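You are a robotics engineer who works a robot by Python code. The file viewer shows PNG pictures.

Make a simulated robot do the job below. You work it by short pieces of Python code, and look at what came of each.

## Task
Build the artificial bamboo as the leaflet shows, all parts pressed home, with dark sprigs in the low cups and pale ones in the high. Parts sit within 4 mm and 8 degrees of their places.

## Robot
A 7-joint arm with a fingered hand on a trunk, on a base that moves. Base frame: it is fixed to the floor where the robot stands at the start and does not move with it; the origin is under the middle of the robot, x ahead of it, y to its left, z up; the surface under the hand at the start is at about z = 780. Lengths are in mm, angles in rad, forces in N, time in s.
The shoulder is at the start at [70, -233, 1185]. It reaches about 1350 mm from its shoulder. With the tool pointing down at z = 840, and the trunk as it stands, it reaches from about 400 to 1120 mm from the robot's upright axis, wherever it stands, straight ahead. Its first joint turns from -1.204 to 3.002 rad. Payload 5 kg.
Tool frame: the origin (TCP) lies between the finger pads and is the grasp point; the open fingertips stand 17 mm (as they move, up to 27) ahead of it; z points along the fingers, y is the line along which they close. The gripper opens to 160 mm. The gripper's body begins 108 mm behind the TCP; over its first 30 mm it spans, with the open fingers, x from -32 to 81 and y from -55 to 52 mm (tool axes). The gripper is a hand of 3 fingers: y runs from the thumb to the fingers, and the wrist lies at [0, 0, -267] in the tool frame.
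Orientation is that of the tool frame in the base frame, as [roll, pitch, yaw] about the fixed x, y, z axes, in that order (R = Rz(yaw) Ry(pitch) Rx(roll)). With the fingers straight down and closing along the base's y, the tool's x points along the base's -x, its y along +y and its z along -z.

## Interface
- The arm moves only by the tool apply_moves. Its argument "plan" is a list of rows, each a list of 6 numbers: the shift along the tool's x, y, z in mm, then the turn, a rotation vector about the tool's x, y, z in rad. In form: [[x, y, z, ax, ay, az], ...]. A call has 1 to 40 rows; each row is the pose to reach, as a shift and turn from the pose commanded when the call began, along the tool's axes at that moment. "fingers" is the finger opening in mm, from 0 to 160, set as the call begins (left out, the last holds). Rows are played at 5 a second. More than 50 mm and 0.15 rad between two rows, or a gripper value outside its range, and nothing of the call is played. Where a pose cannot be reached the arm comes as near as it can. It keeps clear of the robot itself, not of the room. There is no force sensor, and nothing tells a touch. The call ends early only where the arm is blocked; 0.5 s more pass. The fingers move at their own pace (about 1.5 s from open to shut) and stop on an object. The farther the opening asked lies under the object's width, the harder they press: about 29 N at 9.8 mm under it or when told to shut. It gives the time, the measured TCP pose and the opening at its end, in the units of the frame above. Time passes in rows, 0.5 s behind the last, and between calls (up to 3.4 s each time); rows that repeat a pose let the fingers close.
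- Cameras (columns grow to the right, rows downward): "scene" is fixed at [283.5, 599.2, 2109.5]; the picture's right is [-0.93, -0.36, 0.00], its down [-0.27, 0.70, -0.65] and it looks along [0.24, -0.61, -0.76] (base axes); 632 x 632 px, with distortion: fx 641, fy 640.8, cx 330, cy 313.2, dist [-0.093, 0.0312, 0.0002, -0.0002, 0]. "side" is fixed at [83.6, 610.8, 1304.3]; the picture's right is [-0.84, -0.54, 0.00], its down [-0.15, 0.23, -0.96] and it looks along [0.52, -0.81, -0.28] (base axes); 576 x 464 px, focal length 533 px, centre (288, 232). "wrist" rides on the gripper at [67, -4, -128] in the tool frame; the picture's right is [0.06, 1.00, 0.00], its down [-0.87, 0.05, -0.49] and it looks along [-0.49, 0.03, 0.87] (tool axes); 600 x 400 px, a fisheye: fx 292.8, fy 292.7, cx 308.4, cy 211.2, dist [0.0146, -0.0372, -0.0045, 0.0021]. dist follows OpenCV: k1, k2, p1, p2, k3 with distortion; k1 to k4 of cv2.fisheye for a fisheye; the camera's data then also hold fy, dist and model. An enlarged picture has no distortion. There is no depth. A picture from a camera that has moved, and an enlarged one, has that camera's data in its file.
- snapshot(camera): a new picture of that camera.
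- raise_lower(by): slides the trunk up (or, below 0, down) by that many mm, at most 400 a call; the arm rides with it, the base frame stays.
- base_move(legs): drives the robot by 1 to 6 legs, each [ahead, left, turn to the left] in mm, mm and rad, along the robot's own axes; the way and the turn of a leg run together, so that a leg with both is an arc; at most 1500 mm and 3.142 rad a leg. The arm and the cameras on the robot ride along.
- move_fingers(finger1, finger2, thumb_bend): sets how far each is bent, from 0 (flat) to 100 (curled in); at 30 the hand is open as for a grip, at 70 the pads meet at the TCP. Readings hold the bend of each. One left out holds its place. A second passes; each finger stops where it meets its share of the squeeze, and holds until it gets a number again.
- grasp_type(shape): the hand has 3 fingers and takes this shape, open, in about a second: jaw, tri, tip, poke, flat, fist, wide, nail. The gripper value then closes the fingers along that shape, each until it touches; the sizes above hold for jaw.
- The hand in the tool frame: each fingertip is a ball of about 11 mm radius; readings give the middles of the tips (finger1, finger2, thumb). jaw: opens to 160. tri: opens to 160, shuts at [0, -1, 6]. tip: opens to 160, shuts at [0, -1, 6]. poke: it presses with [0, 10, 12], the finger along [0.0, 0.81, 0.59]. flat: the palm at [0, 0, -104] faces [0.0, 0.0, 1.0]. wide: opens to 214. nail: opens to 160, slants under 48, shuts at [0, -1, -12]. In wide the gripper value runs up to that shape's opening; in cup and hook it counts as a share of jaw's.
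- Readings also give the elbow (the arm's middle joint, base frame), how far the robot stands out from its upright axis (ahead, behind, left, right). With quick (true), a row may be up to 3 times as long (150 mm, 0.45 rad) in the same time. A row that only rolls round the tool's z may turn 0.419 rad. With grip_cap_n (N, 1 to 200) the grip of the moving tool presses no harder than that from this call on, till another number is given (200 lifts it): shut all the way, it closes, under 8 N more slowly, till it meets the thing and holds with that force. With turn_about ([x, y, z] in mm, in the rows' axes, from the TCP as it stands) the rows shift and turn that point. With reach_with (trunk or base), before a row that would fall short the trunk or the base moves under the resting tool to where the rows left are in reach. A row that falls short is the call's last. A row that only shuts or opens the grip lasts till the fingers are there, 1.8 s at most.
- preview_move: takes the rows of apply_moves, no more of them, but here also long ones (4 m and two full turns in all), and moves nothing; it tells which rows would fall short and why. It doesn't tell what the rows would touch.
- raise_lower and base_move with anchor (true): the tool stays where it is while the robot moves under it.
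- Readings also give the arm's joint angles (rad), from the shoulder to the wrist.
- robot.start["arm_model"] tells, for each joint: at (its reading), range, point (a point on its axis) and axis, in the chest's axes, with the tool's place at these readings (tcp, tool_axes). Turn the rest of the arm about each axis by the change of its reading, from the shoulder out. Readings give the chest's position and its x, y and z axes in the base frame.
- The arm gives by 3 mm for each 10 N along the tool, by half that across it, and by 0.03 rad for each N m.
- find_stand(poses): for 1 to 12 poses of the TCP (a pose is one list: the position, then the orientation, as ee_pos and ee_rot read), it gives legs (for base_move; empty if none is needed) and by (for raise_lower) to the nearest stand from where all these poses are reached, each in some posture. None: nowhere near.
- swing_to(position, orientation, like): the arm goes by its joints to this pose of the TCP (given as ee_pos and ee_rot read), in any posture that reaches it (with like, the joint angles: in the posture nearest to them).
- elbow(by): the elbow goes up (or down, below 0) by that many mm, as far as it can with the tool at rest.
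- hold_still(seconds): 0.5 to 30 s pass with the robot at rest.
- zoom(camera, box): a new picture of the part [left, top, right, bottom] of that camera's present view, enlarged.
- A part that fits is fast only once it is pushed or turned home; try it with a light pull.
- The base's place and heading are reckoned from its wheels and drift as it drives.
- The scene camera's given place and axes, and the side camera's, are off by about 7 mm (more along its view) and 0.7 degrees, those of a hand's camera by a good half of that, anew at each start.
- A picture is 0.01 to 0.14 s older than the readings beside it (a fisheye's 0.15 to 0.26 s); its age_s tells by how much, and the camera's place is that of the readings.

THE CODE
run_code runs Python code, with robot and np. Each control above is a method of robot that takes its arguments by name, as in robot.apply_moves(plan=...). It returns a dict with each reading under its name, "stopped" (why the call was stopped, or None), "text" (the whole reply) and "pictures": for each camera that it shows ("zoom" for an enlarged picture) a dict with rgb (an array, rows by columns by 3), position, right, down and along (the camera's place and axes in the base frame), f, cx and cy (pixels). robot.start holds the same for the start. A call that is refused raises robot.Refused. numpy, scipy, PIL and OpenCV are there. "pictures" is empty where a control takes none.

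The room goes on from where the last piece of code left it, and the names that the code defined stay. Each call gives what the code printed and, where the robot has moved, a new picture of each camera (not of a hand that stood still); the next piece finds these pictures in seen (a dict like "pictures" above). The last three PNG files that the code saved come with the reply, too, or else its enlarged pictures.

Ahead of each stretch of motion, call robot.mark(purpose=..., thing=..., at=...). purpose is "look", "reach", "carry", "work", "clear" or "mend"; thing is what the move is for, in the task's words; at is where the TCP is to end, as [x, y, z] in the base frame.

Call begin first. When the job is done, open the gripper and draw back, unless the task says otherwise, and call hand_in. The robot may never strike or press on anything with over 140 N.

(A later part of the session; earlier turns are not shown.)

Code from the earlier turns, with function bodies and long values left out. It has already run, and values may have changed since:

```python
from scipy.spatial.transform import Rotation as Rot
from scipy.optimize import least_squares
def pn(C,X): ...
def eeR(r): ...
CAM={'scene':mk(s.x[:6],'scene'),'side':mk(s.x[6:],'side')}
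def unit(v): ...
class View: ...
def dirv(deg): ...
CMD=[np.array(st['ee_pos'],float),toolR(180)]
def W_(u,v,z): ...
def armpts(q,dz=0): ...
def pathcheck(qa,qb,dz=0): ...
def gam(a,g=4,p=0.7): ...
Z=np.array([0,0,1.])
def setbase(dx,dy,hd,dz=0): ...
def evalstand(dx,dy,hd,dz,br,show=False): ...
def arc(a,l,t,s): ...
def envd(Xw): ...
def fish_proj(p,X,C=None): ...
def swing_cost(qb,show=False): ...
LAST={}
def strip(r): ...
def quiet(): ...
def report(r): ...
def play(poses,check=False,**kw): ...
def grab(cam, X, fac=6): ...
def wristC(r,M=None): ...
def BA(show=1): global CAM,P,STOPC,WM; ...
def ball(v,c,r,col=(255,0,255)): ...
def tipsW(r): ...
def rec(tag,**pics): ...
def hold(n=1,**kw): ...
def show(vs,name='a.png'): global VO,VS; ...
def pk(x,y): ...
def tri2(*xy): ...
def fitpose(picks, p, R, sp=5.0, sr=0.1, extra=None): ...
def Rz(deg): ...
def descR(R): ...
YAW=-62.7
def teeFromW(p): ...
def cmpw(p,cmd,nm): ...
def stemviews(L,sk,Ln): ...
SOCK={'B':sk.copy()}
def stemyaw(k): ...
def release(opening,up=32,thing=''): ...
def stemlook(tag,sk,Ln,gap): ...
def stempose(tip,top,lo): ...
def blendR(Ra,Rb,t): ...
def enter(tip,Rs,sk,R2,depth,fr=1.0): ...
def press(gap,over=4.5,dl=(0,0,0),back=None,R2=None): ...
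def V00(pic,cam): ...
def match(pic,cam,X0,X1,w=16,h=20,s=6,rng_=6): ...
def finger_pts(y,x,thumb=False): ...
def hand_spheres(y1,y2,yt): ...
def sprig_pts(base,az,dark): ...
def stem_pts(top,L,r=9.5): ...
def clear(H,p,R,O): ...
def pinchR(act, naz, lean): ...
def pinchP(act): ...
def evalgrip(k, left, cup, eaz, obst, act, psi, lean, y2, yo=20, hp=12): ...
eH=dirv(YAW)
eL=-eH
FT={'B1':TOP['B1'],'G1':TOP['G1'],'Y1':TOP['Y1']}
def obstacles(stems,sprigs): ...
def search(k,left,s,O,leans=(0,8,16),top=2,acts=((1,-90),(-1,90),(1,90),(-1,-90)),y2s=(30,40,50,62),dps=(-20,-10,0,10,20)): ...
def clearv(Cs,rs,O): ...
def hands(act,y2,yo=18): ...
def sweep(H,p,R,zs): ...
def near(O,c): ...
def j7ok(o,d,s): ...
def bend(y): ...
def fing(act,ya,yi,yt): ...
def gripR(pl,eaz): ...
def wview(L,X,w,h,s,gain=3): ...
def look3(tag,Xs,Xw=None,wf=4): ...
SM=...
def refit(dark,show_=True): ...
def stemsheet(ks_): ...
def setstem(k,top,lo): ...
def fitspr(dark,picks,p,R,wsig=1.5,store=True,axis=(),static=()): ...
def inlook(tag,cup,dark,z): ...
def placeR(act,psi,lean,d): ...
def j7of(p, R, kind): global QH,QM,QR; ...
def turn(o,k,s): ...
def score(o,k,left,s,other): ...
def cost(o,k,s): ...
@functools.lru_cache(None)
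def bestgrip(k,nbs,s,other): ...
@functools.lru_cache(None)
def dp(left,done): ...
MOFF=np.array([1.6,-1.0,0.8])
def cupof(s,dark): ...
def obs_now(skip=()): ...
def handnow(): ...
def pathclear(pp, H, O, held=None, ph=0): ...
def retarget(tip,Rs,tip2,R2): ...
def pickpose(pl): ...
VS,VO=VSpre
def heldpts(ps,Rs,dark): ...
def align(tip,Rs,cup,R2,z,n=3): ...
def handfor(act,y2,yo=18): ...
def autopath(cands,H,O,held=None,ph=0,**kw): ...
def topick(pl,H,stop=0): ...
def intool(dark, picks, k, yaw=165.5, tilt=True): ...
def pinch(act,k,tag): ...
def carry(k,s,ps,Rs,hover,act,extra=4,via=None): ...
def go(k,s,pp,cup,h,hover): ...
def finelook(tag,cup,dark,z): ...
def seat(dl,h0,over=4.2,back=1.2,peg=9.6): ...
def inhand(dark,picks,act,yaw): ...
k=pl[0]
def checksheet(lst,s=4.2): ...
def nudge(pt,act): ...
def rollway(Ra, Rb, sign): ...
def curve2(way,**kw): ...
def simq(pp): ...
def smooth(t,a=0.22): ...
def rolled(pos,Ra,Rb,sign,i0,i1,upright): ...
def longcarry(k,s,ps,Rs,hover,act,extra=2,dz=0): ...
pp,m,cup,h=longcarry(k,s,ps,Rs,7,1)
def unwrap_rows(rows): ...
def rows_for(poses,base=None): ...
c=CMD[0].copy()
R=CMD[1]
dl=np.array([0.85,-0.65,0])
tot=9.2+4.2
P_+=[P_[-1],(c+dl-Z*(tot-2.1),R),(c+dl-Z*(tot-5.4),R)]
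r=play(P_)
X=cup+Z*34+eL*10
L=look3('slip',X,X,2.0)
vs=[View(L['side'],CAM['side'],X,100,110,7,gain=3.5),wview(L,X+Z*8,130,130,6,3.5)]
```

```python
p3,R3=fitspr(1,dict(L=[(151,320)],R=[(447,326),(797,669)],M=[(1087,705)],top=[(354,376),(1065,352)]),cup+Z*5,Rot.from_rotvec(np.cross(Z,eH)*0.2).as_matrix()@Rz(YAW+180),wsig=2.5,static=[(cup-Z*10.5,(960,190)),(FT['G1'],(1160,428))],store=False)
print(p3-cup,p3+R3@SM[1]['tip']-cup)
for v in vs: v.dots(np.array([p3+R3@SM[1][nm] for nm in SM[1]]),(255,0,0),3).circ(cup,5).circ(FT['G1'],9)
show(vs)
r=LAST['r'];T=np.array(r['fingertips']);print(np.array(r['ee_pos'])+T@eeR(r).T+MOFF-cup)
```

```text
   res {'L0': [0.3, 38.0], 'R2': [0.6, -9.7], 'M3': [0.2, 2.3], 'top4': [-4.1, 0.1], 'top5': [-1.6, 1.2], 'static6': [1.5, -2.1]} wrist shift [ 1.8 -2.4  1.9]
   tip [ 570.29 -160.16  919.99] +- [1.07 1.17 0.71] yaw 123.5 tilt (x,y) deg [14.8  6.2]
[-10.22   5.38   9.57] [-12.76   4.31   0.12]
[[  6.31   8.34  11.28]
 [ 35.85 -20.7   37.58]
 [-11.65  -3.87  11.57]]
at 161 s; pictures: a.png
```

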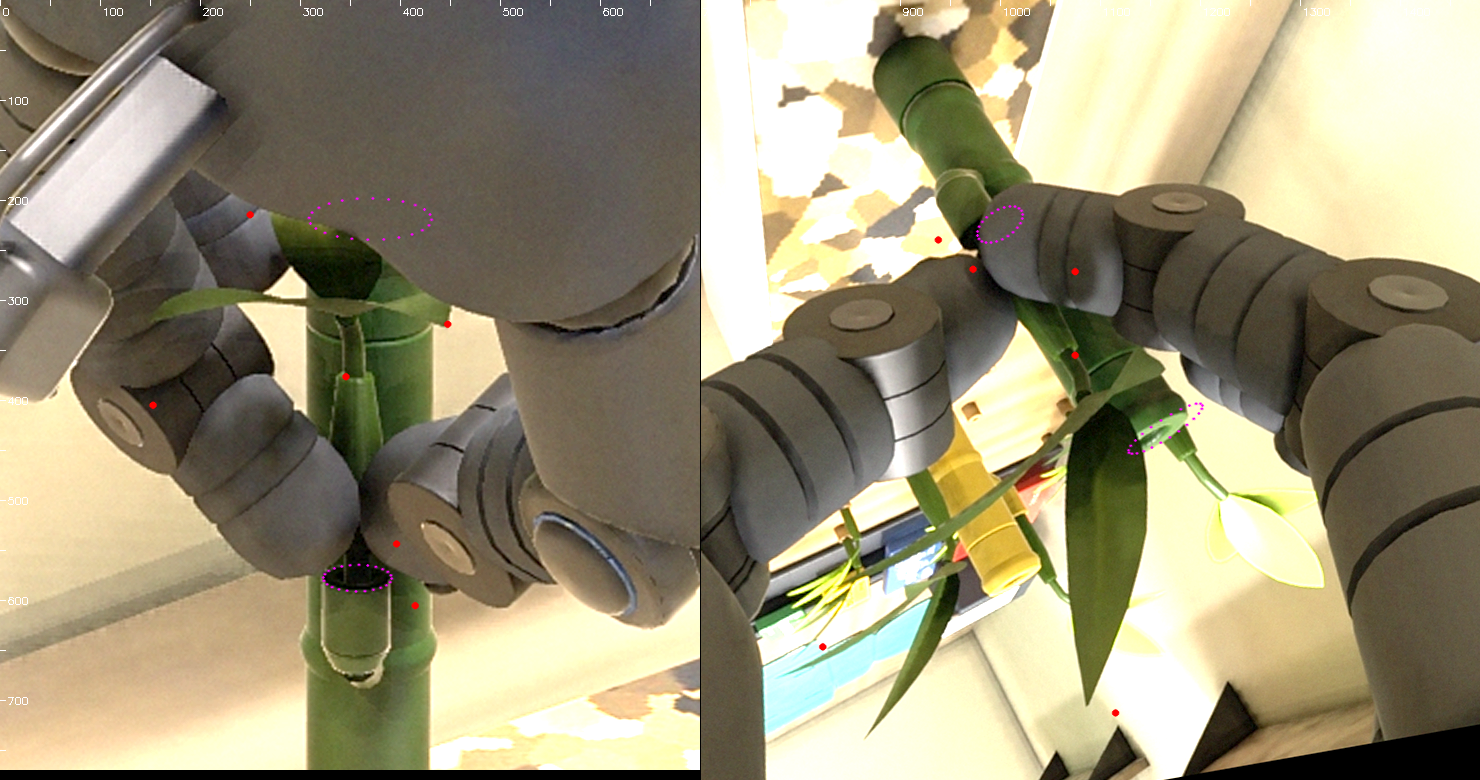

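```python
pts=dict(B1=FT['B1'],B1h=cupof('B1',0),G1=FT['G1'],Y1=FT['Y1'],Y1l=cupof('Y1',1),G1l=cup,G1s=SOCK['G'],G1h=cupof('G1',0))
vs=[]
with quiet():
  for nm,X in pts.items():
    pic=grab('wrist',X,4);Cw=wristC(LAST['r']);D=np.linalg.norm(np.asarray(X)-Cw[0])
    w=max(30,D*0.17);v=View(pic,Cw,X,w,w*1.3,215/w,gain=3.5,up=eeR(LAST['r'])[:,0]);v.circ(X,5 if len(nm)>2 else 9).dots(np.array(X),(255,0,0),1.2);vs.append(v)
show(vs);print(pts)
```

```text
Traceback (most recent call last):
  File "code114", line 3, in <module>
    with quiet():
         ~~~~~^^
TypeError: 'NoneType' object does not support the context manager protocol
at 161 s; pictures: q.png
```

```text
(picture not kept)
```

```python
vs=[]
for nm,X in pts.items():
    pic=grab('wrist',X,4);Cw=wristC(LAST['r']);D=np.linalg.norm(np.asarray(X)-Cw[0])
    w=max(30,D*0.17);v=View(pic,Cw,X,w,w*1.3,215/w,gain=3.5,up=eeR(LAST['r'])[:,0]);v.circ(X,5 if len(nm)>2 else 9).dots(np.array(X),(255,0,0),1.2);vs.append(v)
show(vs);print(pts,VO)
```

```text
{'B1': array([629.35, -75.99, 981.15]), 'B1h': array([640.18, -97.41, 957.55]), 'G1': array([ 594.82, -185.95,  966.81]), 'Y1': array([ 559.61, -294.54,  961.69]), 'Y1l': array([ 548.41, -273.99,  913.83]), 'G1l': array([ 583.05, -164.47,  919.87]), 'G1s': array([ 594.86, -185.62,  870.49]), 'G1h': array([ 606.85, -206.75,  943.21])} [   0  215  430  645  860 1075 1290 1505 1720]
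at 161 s; pictures: a.png
```

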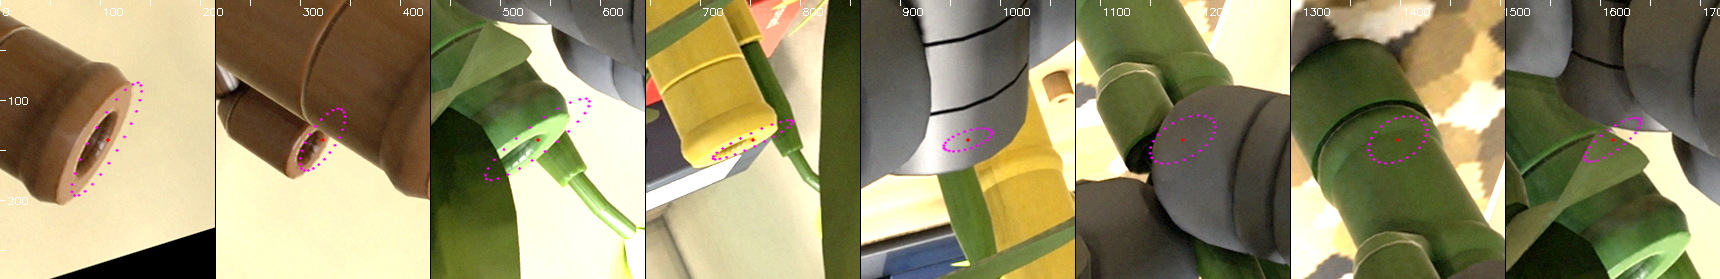

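```python
def pnp(obs,sp=4,sr=0.01):
    o=[(np.asarray(X),)+pk(*xy) for X,xy in obs]
    def res(x):
        out=[x[:3]/sp,x[3:]/sr]
        for X,C,n,_ in o:
            C2=(C[0]+x[:3],Rot.from_rotvec(x[3:]).as_matrix()@C[1]);out.append((pn(C2,X)-n)*np.linalg.norm(X-C[0])/0.5)
        return np.concatenate(out)
    s_=least_squares(res,np.zeros(6),x_scale=[1]*3+[.01]*3);print('pnp',s_.x[:3].round(1),(s_.x[3:]*1e3).round(1),'sd',np.sqrt(np.diag(np.linalg.inv(s_.jac.T@s_.jac)))[:3].round(1),'res',s_.fun[6:].round(1));return s_.x
x=pnp([(pts['B1'],(97,141)),(pts['B1h'],(312,150)),(pts['G1'],(523,152)),(pts['Y1'],(736,150)),(cup,(1158,148))])
r=LAST['r'];Cw=wristC(r);T=np.array(r['fingertips']);Tw=np.array(r['ee_pos'])+T@eeR(r).T
Tw2=Cw[0]+x[:3]+(Tw+MOFF-Cw[0])@Rot.from_rotvec(x[3:]).as_matrix().T
print(Tw+MOFF-cup,Tw2-cup)
X=cup+Z*14
v=View(L['side'],CAM['side'],X,70,60,12,gain=3.5);vw=wview(L,X,70,60,12,3.5)
for t in Tw[[0,2]]+MOFF:
    v.circ(t,11,(255,0,0),ax=unit(t-CAM['side'][0]),n=40);vw.circ(t,11,(255,0,0),ax=unit(t-Cw[0]),n=40)
for t in Tw2[[0,2]]: v.circ(t,11,(0,255,255),ax=unit(t-CAM['side'][0]),n=40)
show([v,vw])
```

```text
pnp [ 2.2 -0.5  0.3] [ 4.  -2.1  6.7] sd [1.1 0.3 0.7] res [ 0.1  1.3 -0.3 -1.9 -1.   0.   0.1  0.2  1.1  0.2]
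[[  6.31   8.34  11.28]
 [ 35.85 -20.7   37.58]
 [-11.65  -3.87  11.57]] [[  9.43   8.35  11.2 ]
 [ 39.1  -20.6   37.44]
 [ -8.46  -3.99  11.4 ]]
at 161 s; pictures: a.png
```

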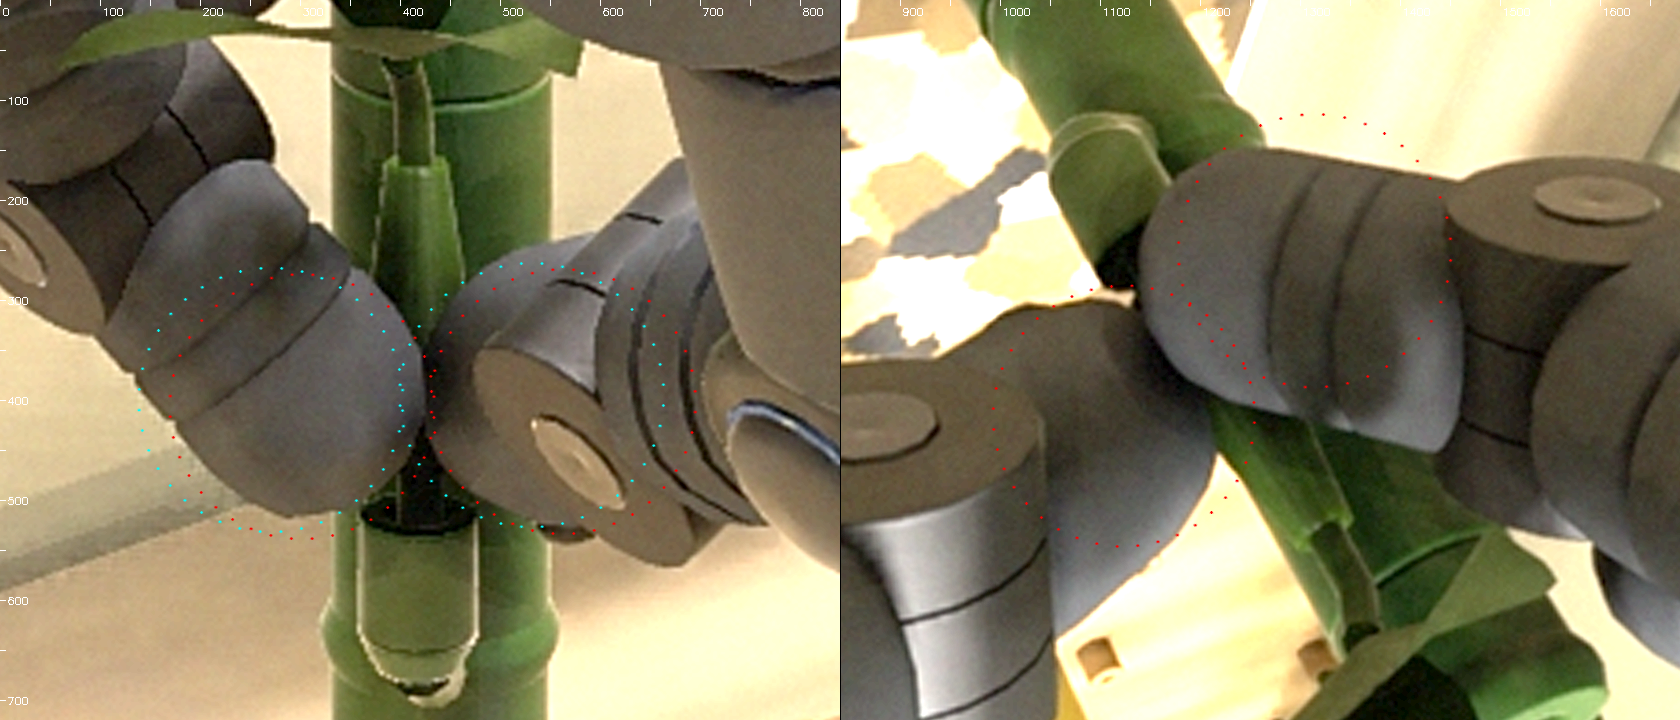

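```python
X=cup+Z*34+eL*10
vs=[View(L['side'],CAM['side'],X,100,110,7,gain=3.5),wview(L,X+Z*8,130,130,6,3.5)];show(vs)
def fitincup(dark,picks,cup,wx,yaw0,z0=2):
    obs=[(nm,)+pk(*xy) for nm,l in picks.items() for xy in l];M=SM[dark]
    isw=lambda C: np.linalg.norm(C[0]-cup)<400
    def pose(x):
        Rr=Rot.from_rotvec(x[3:6]).as_matrix()@Rz(yaw0);return cup+[x[0],x[1],0]+Rr[:,2]*x[2],Rr
    def res(x):
        p,Rr=pose(x);o=[x[:2]/0.4,[(x[2]-z0)/5],x[3:6]/0.5,(x[6:9]-wx[:3])/0.7,(x[9:12]-wx[3:])/0.004]
        adj=lambda C:(C[0]+x[6:9],Rot.from_rotvec(x[9:12]).as_matrix()@C[1]) if isw(C) else C
        for nm,C,n,_ in obs: X=p+Rr@M[nm];o.append((pn(adj(C),X)-n)*np.linalg.norm(X-C[0])/0.4)
        return np.concatenate(o)
    s_=least_squares(res,np.r_[0,0,z0,0,0,0,wx],x_scale=([1]*3+[.02]*3)*2,loss='soft_l1',f_scale=2);p,Rr=pose(s_.x)
    print('   res',s_.fun[12:].round(1),'shoulder above cup',(p-cup).round(1),descR(Rr));return p,Rr
WX=x.copy()
p3,R3=fitincup(1,dict(L=[(151,320)],R=[(447,326),(797,669)],M=[(1087,705)],top=[(354,376),(1065,352)]),cup,WX,YAW+180,4)
p3,R3=fitincup(1,dict(L=[(151,320)],M=[(1087,705)],top=[(354,376),(1065,352)]),cup,WX,YAW+180,4)
vs[0].dots(np.array([p3+R3@SM[1][nm] for nm in SM[1]]),(255,0,0),3)
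vs[1].dots(np.array([p3+R3@SM[1][nm]-WX[:3]*1.3 for nm in SM[1]]),(255,0,0),3)
show(vs)
```

```text
res [  0.    2.1   1.6   0.4  11.6 -19.4   0.5   3.5  -0.8  -1.2  -2.2   0.6] shoulder above cup [ 0.2 -0.   4.7] yaw 117.4 tilt (x,y) deg [ 4.5 -4.5]
   res [ 0.8  1.4  1.   0.3  1.2 -0.4 -0.3  0.1] shoulder above cup [ 0.7 -0.1  4.3] yaw 116.0 tilt (x,y) deg [ 2.1 -5.4]
at 161 s; pictures: a.png
```

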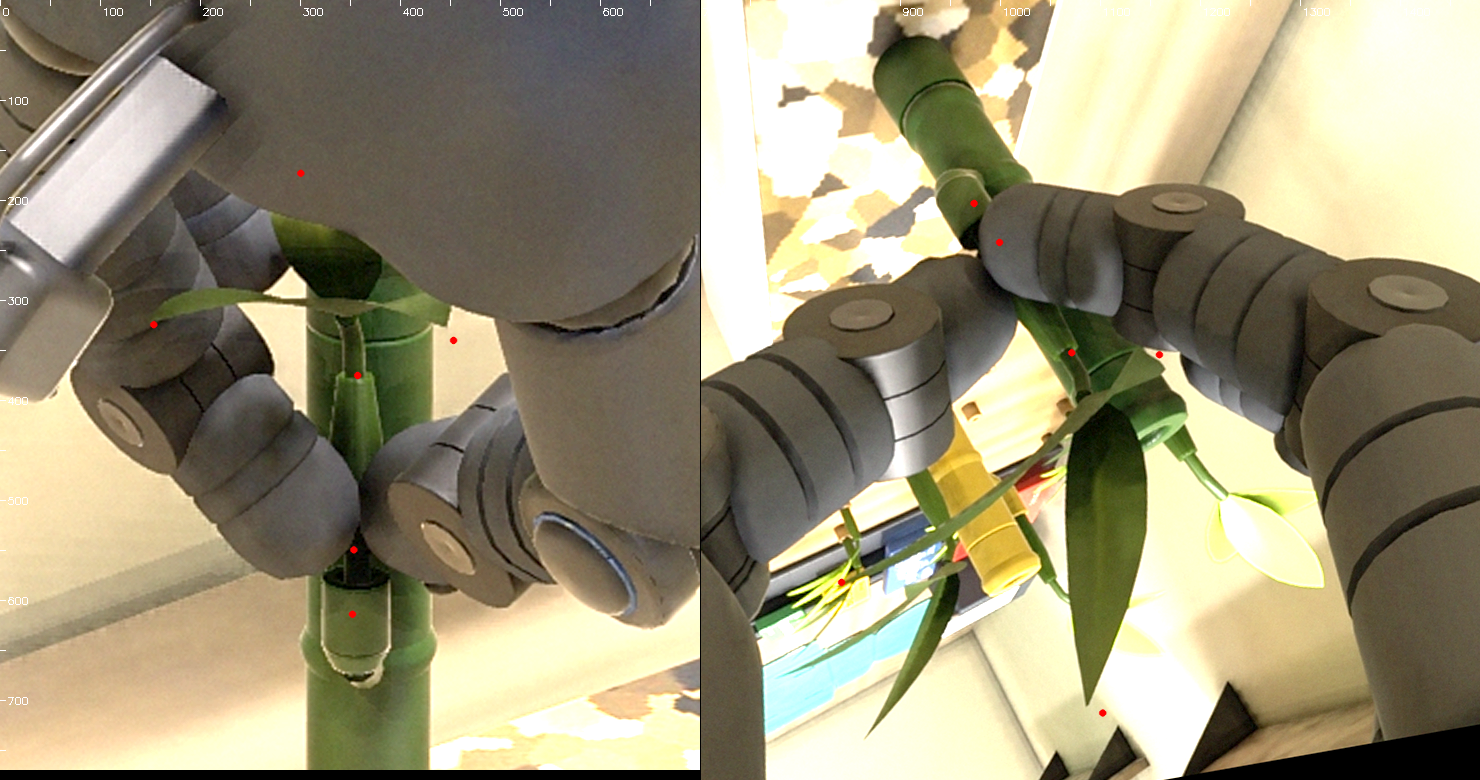

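```python
O=obs_now([])
PC=lambda act: np.array([7.45*act,-0.6,3.7])
def regrip_pose(rot,act=1,z=12.5,off=(0,0,0)):
    R=Rz(rot)@CMD[1];return cup+Z*z+np.array(off)-R@PC(act)-MOFF,R
spr=np.vstack(sprig_pts(cup,YAW+180,1))
for rot in(15,10,5,0,-5,-10,-15):
    p,R=regrip_pose(rot)
    print(rot,(p-CMD[0]).round(1),[round(clear(hand_spheres(*y),p+MOFF,R,O),1) for y in((17,46,17),(9,46,10),(9,54,10),(9,60,10))],'own leaves',round(clear(hand_spheres(17,46,17),p+MOFF,R,spr),1),end=' ');simq([(p,R)]*3)
```

```text
15 [ 3.2 -2.3  1.7] [8.1, 5.0, 5.0, 5.0] own leaves 4.7 sim end q [ 2.13 -0.04 -2.42  2.28 -1.18 -0.37 -2.89] min margin 0.11 arm clearance 175
10 [ 2.8 -2.1  1.7] [8.2, 4.9, 4.9, 4.9] own leaves 4.7 sim end q [ 2.13 -0.06 -2.41  2.26 -1.21 -0.3  -2.83] min margin 0.16 arm clearance 183
5 [ 2.4 -2.   1.7] [8.2, 4.9, 4.9, 4.9] own leaves 4.7 sim end q [ 2.12 -0.07 -2.4   2.23 -1.23 -0.23 -2.77] min margin 0.17 arm clearance 190
0 [ 2.  -1.8  1.7] [6.9, 4.9, 4.9, 4.9] own leaves 4.7 sim end q [ 2.12 -0.08 -2.39  2.19 -1.24 -0.16 -2.71] min margin 0.18 arm clearance 195
-5 [ 1.7 -1.5  1.7] [5.2, 4.9, 4.9, 4.9] own leaves 4.7 sim end q [ 2.11 -0.09 -2.38  2.16 -1.26 -0.1  -2.66] min margin 0.18 arm clearance 198
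-10 [ 1.3 -1.3  1.7] [3.6, 3.6, 4.8, 4.8] own leaves 1.7 sim end q [ 2.1  -0.1  -2.38  2.13 -1.27 -0.03 -2.62] min margin 0.19 arm clearance 201
-15 [ 1.  -1.   1.7] [0.4, 0.4, 3.8, 4.4] own leaves -1.9 sim end q [ 2.1  -0.1  -2.37  2.09 -1.29  0.03 -2.58] min margin 0.18 arm clearance 203
at 161 s; pictures: none, as the robot has not moved
```

```python
p,R=regrip_pose(14,off=(-0.2,0.3,0))
robot.mark(purpose='mend',thing='dark sprig',at=[float(x) for x in p])
r=fing(1,17,None,17.5)
c=CMD[0].copy();R0=CMD[1]
play([(c+(p-c)*t,blendR(R0,R,t)) for t in(0.3,0.72,1)],check=True)
def cuplook(tag,cup,dark):
    e=dirv(YAW+180*dark);X=cup+Z*34+e*10;L=look3(tag,X,X,2.0)
    vs=[View(L['side'],CAM['side'],X,80,100,7,gain=3.5),wview(L,X+Z*8,120,120,6,3.5),View(L['scene'],CAM['scene'],X,60,100,7,gain=3.5)]
    r=LAST['r'];T=np.array(r['ee_pos'])+np.array(r['fingertips'])@eeR(r).T
    for t in T: vs[0].circ(t+MOFF,11,(255,0,0),ax=unit(t-CAM['side'][0]),n=30)
    show(vs);print(r['fingertips'],(T+MOFF-cup).round(1));return L
L=cuplook('regrip',cup,1)
```

```text
tips [[14.5, 16.4, 6.0], [-14.8, 46.2, 7.4], [0.1, -20.8, 5.0]] [67.0, 52.0, 66.0] 25.7 None
t 162.9 pos [579.1, -165.6, 939.5] -cmd [-0.7  2.3  1.2] mrad [ 2. -0.  6.] gap 25.0 q [ 2.13 -0.05 -2.41  2.29 -1.2  -0.35 -2.87] elbow [  96.  516. 1581.] chest z 1304.7 
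[[14.5, 16.4, 6.0], [-14.8, 46.2, 7.4], [-0.2, -20.7, 5.4]] [[ 15.6  10.9  15.4]
 [ 41.7  -9.8  40.6]
 [-18.5  -8.6   7.9]]
at 163 s; pictures: scene, wrist, side, a.png
```

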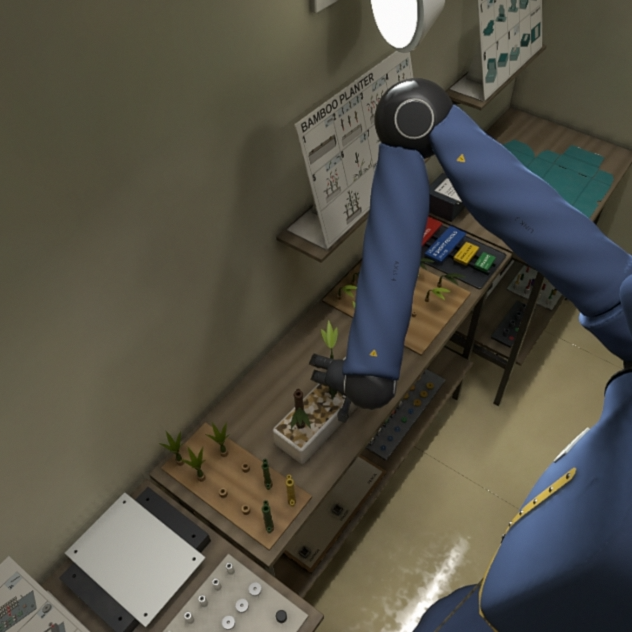

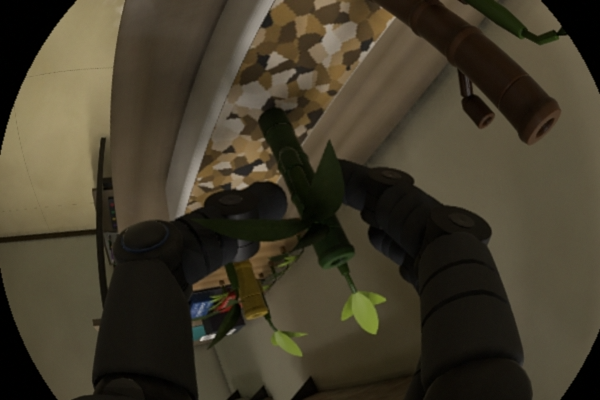

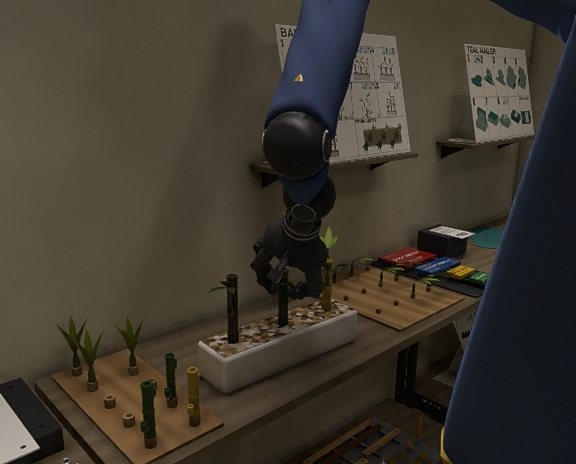

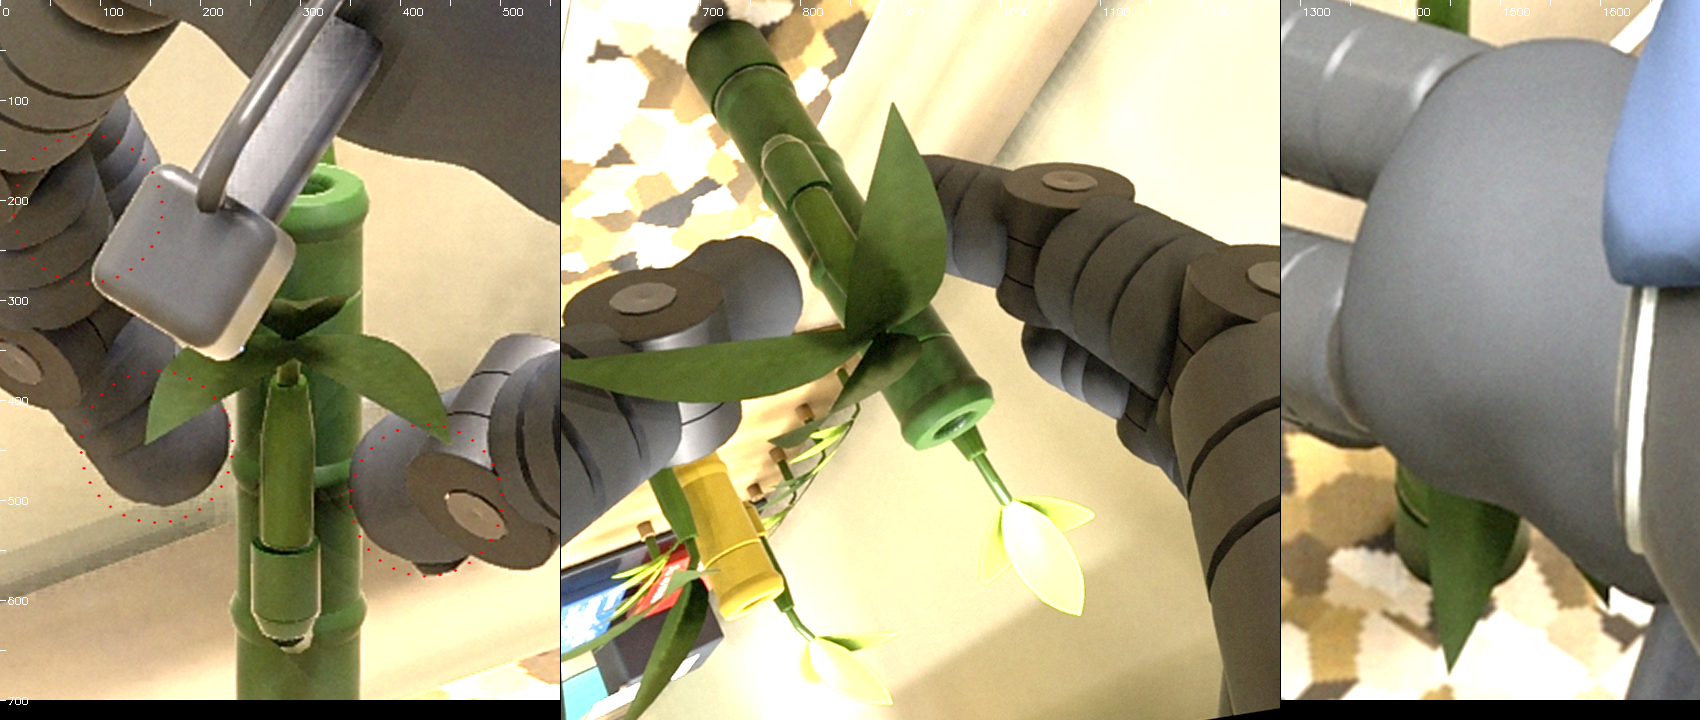

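```python
p3,R3=fitincup(1,dict(L=[(146,443),(892,102)],R=[(450,443)],M=[(829,413),(1449,674)],top=[(288,379)]),cup,WX,YAW+180,0)
r=LAST['r'];Rt=eeR(r);t0=np.array(r['ee_pos'])+MOFF
pt=p3+R3@[0,0,12];print('sprig in tool',Rt.T@(pt-t0),'world offset from pinch centre',pt-(t0+Rt@PC(1)))
vs=[]
for nm,X in pts.items():
    if nm not in('B1','B1h','G1','Y1','G1l'): continue
    pic=grab('wrist',X,4);Cw=wristC(LAST['r']);D=np.linalg.norm(np.asarray(X)-Cw[0])
    w=max(30,D*0.17);v=View(pic,Cw,X,w,w*1.1,300/w,gain=3.5,up=eeR(LAST['r'])[:,0]);v.dots(np.array(X),(255,0,0),1.2);vs.append(v)
show(vs)
```

```text
res [ -2.5   5.1   2.1  -0.6  -2.6  -0.4  -4.2   0.3  49.6 -18.5  -1.   -0.5] shoulder above cup [-1.  -0.1  1.1] yaw 124.7 tilt (x,y) deg [-1.6  7.2]
sprig in tool [ 6.71 -1.46  4.61] world offset from pinch centre [-0.39 -1.21 -0.69]
at 163 s; pictures: a.png
```

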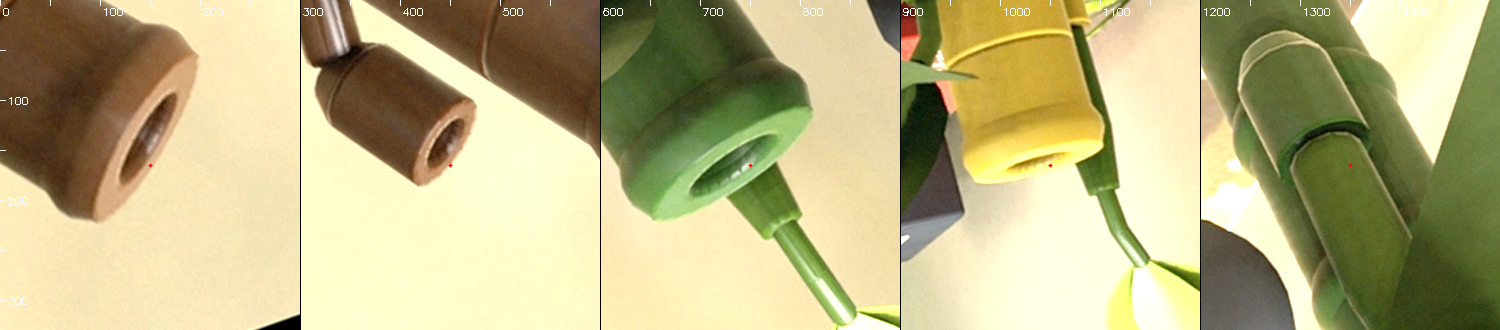

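```python
WX=pnp([(pts['B1'],(149,138)),(pts['B1h'],(446,143)),(pts['G1'],(735,162)),(pts['Y1'],(1039,160)),(cup,(1325,153))])
X=cup+Z*34+eL*10
vs=[View(L['side'],CAM['side'],X,80,100,7,gain=3.5),wview(L,X+Z*8,120,120,6,3.5),View(L['scene'],CAM['scene'],X,60,100,7,gain=3.5)];show(vs)
p3,R3=fitincup(1,dict(L=[(146,443),(892,102),(1449,674)],R=[(450,443)],M=[(829,413)],top=[(288,379)]),cup,WX,YAW+180,0)
p3,R3=fitincup(1,dict(L=[(146,443),(892,102)],R=[(450,443)],M=[(829,413)],top=[(288,379)]),cup,WX,YAW+180,0)
pt=p3+R3@[0,0,12]
for nm,t0 in(('fk',np.array(r['ee_pos'])+MOFF),('pnp',Cw[0]+WX[:3]+Rot.from_rotvec(WX[3:]).as_matrix()@(np.array(r['ee_pos'])-Cw[0]))):
    print(nm,'sprig in tool',Rt.T@(pt-t0),'world offset from pinch centre',pt-(t0+Rt@PC(1)))
quiet()
```

```text
pnp [ 3.5 -2.2  0.3] [-0.5 -1.1 -7. ] sd [1.1 0.4 0.9] res [ 0.1  0.8 -0.4 -0.7 -0.1 -0.4 -0.1  0.5  0.6 -0.6]
   res [ 0.1  0.8  2.6 -0.9 -0.7 -0.  -0.1 -1.  -6.6  1.2 -0.2  0.6] shoulder above cup [-0.1 -0.3  0.1] yaw 124.5 tilt (x,y) deg [-2.8  5. ]
   res [-0.3  0.6  2.7 -0.9 -0.4 -1.  -6.4  1.1 -0.1  0.7] shoulder above cup [-0.  -0.4 -0. ] yaw 124.4 tilt (x,y) deg [-2.8  4.9]
fk sprig in tool [ 6.61 -1.39  6.11] world offset from pinch centre [ 0.33 -1.97 -1.78]
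pnp sprig in tool [ 7.82 -1.93  4.53] world offset from pinch centre [-0.8  -0.3  -1.36]
at 163 s; pictures: a.png, q.png
```

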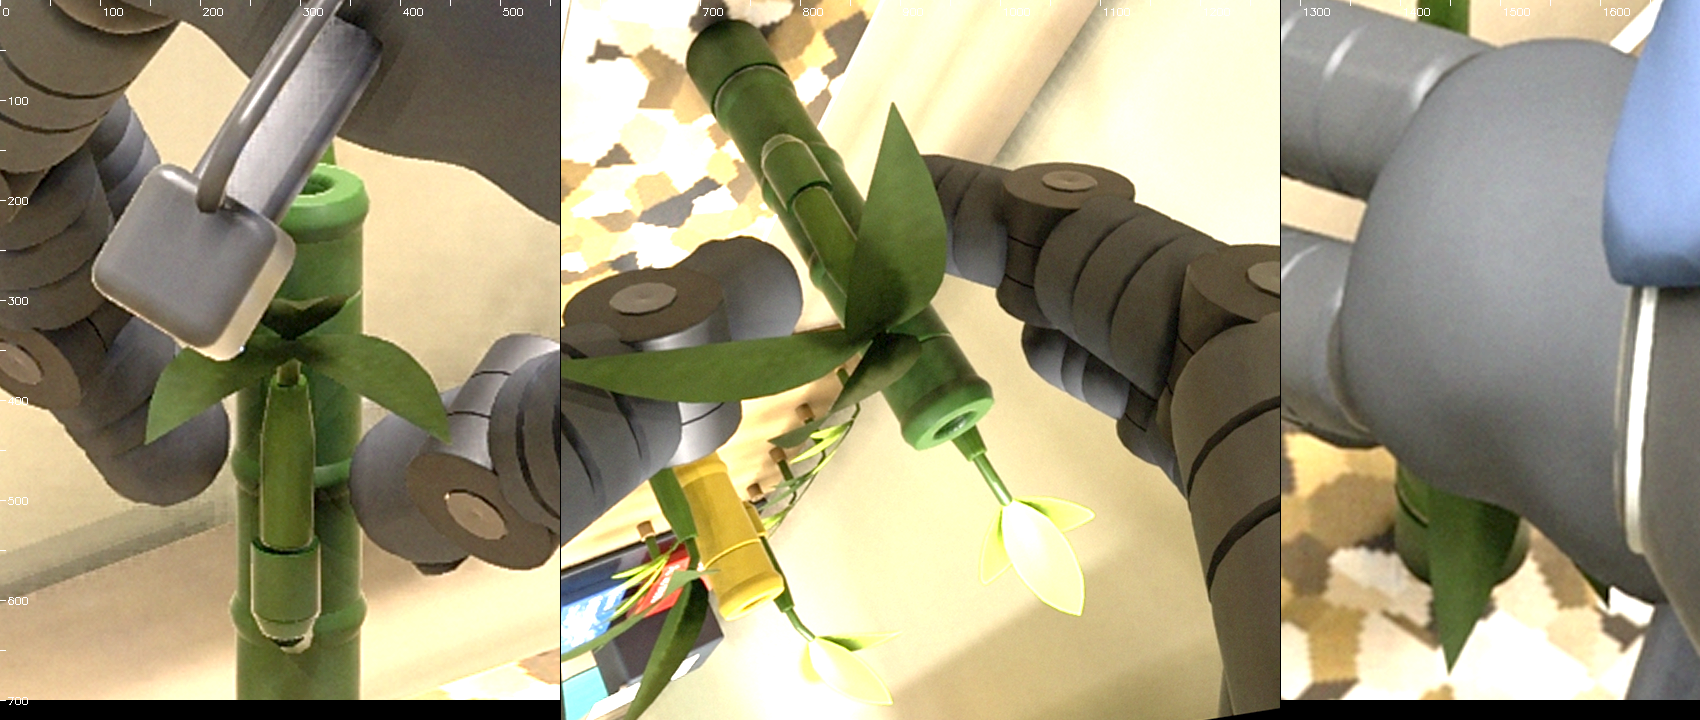

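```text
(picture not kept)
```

```python
c=CMD[0].copy();R=CMD[1];dl=np.array([0.7,-0.9,-0.4])
play([(c+dl,R)])
r=robot.move_fingers(finger1=74.0,thumb_bend=71.4);LAST['r']=r;print(r['fingertips'],r['bend'])
L=cuplook('regrip2',cup,1)
```

```text
t 163.5 pos [580.3, -169.3, 939.0] -cmd [-0.2 -0.5  1.1] mrad [3. 1. 3.] gap 25.0 q [ 2.13 -0.04 -2.41  2.29 -1.2  -0.36 -2.87] elbow [ 100.  510. 1581.] chest z 1304.7 
[[15.4, 10.1, 4.2], [-14.8, 46.2, 7.4], [0.1, -10.8, 4.4]] [71.0, 52.0, 71.0]
[[15.4, 10.1, 4.2], [-14.8, 46.2, 7.4], [0.1, -10.8, 4.4]] [[ 10.6   7.4  12.8]
 [ 43.1 -13.8  39.6]
 [ -8.7  -9.8  11.7]]
at 165 s; pictures: scene, wrist, side, a.png
```

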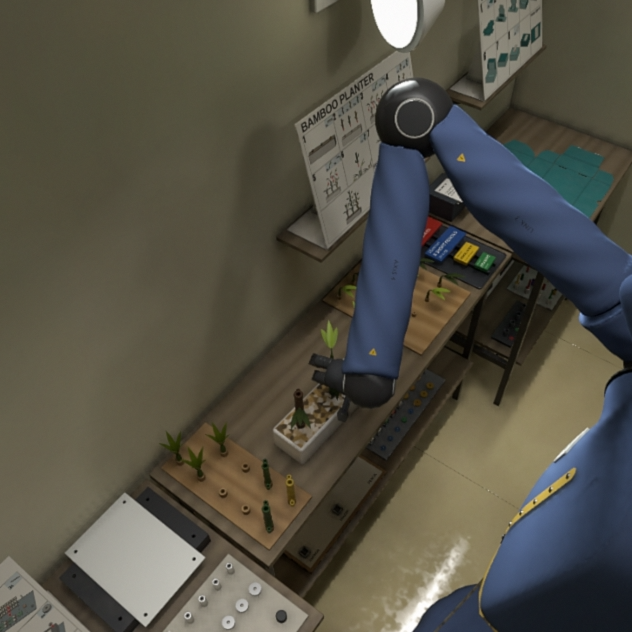

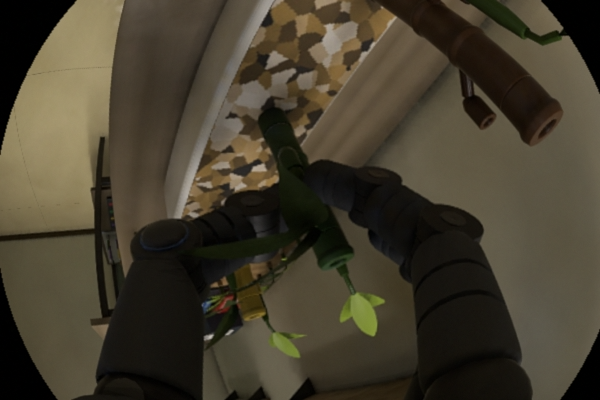

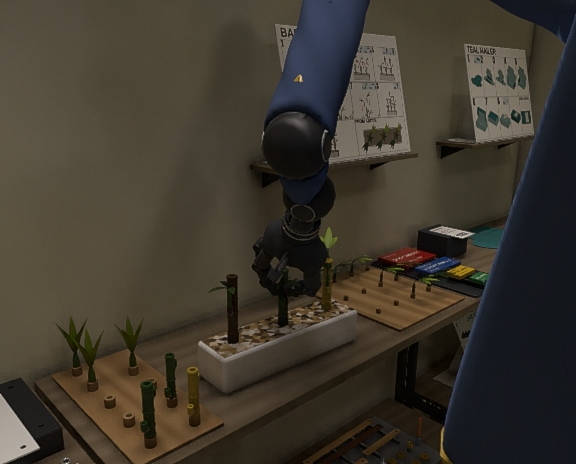

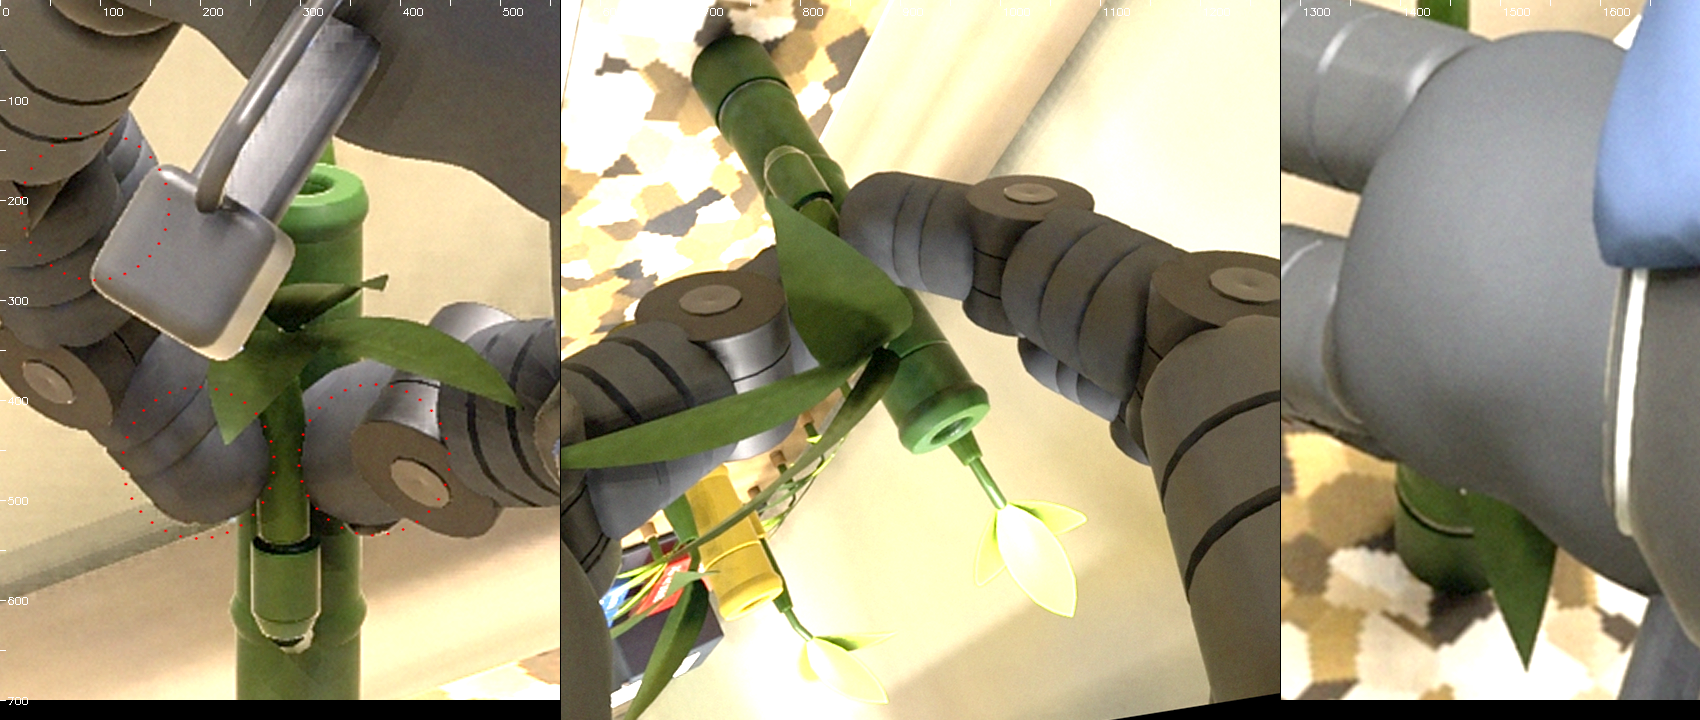

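```python
p3,R3=fitincup(1,dict(L=[(226,444),(773,197),(1526,670)],R=[(517,408)],M=[(387,277)]),cup,WX,YAW+200,0)
r=LAST['r'];Rt=eeR(r);t0=np.array(r['ee_pos'])+MOFF
print('sprig in tool',Rt.T@(p3+R3@[0,0,12]-t0))
for yw in(0,3):
    h,Rh=retarget(cup,R3,cup,Rz(YAW+180+yw));print(h-CMD[0],[round(clear(hand_spheres(*y),h+MOFF-Z*2,Rh,O),1) for y in((10,46,11),(10,54,11),(18,46,18),(18,54,18))]);simq([(h,Rh)]*3)
```

```text
res [ 0.5 -1.4  0.7 -1.3  0.5 -1.   2.2 -0.6 -1.3  2.2] shoulder above cup [-0.   0.3  0.9] yaw 135.1 tilt (x,y) deg [-1.6  4.7]
sprig in tool [ 9.58 -0.82  2.18]
[-1.53 -1.09 -0.48] [3.9, 3.9, 5.4, 5.4]
sim end q [ 2.12 -0.02 -2.38  2.19 -1.2  -0.14 -2.71] min margin 0.19 arm clearance 162
[-1.2  -1.21 -0.48] [3.9, 3.9, 6.4, 6.4]
sim end q [ 2.12 -0.01 -2.38  2.21 -1.19 -0.18 -2.75] min margin 0.19 arm clearance 158
at 165 s; pictures: none, as the robot has not moved
```

```python
Rt_=Rot.from_rotvec(np.cross(Z,R3[:,2])*0.2).as_matrix()@Rz(YAW+180+0.5)
P_=[retarget(cup,R3,cup,blendR(R3,Rt_,t)) for t in(0.25,0.6,0.88,1)]
h,Rh=P_[-1]
robot.mark(purpose='work',thing='dark sprig',at=[float(x) for x in h-Z*1])
tot=0.9+4.2
P_+=[(h-Z*z,Rh) for z in(1.7,3.5,tot,tot,tot-2.1,tot-5.0)]
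r=play(P_,check=True);print(r['fingertips'])
L=cuplook('regrip3',cup,1)
```

```text
t 167.0 pos [578.8, -169.9, 934.6] -cmd [-0.1 -0.3 -2.8] mrad [ 2. -2.  1.] gap 9.5 q [ 2.12 -0.03 -2.37  2.2  -1.22 -0.15 -2.69] elbow [ 104.  516. 1574.] chest z 1304.7 
[[15.6, 9.6, 3.1], [-14.8, 46.2, 7.4], [0.1, -9.0, 2.7]]
[[15.6, 9.6, 3.1], [-14.8, 46.2, 7.4], [0.1, -9.0, 2.7]] [[ 11.7   4.2  10.3]
 [ 37.  -28.3  34.4]
 [-10.   -6.6   9.7]]
at 167 s; pictures: scene, wrist, side, a.png
```

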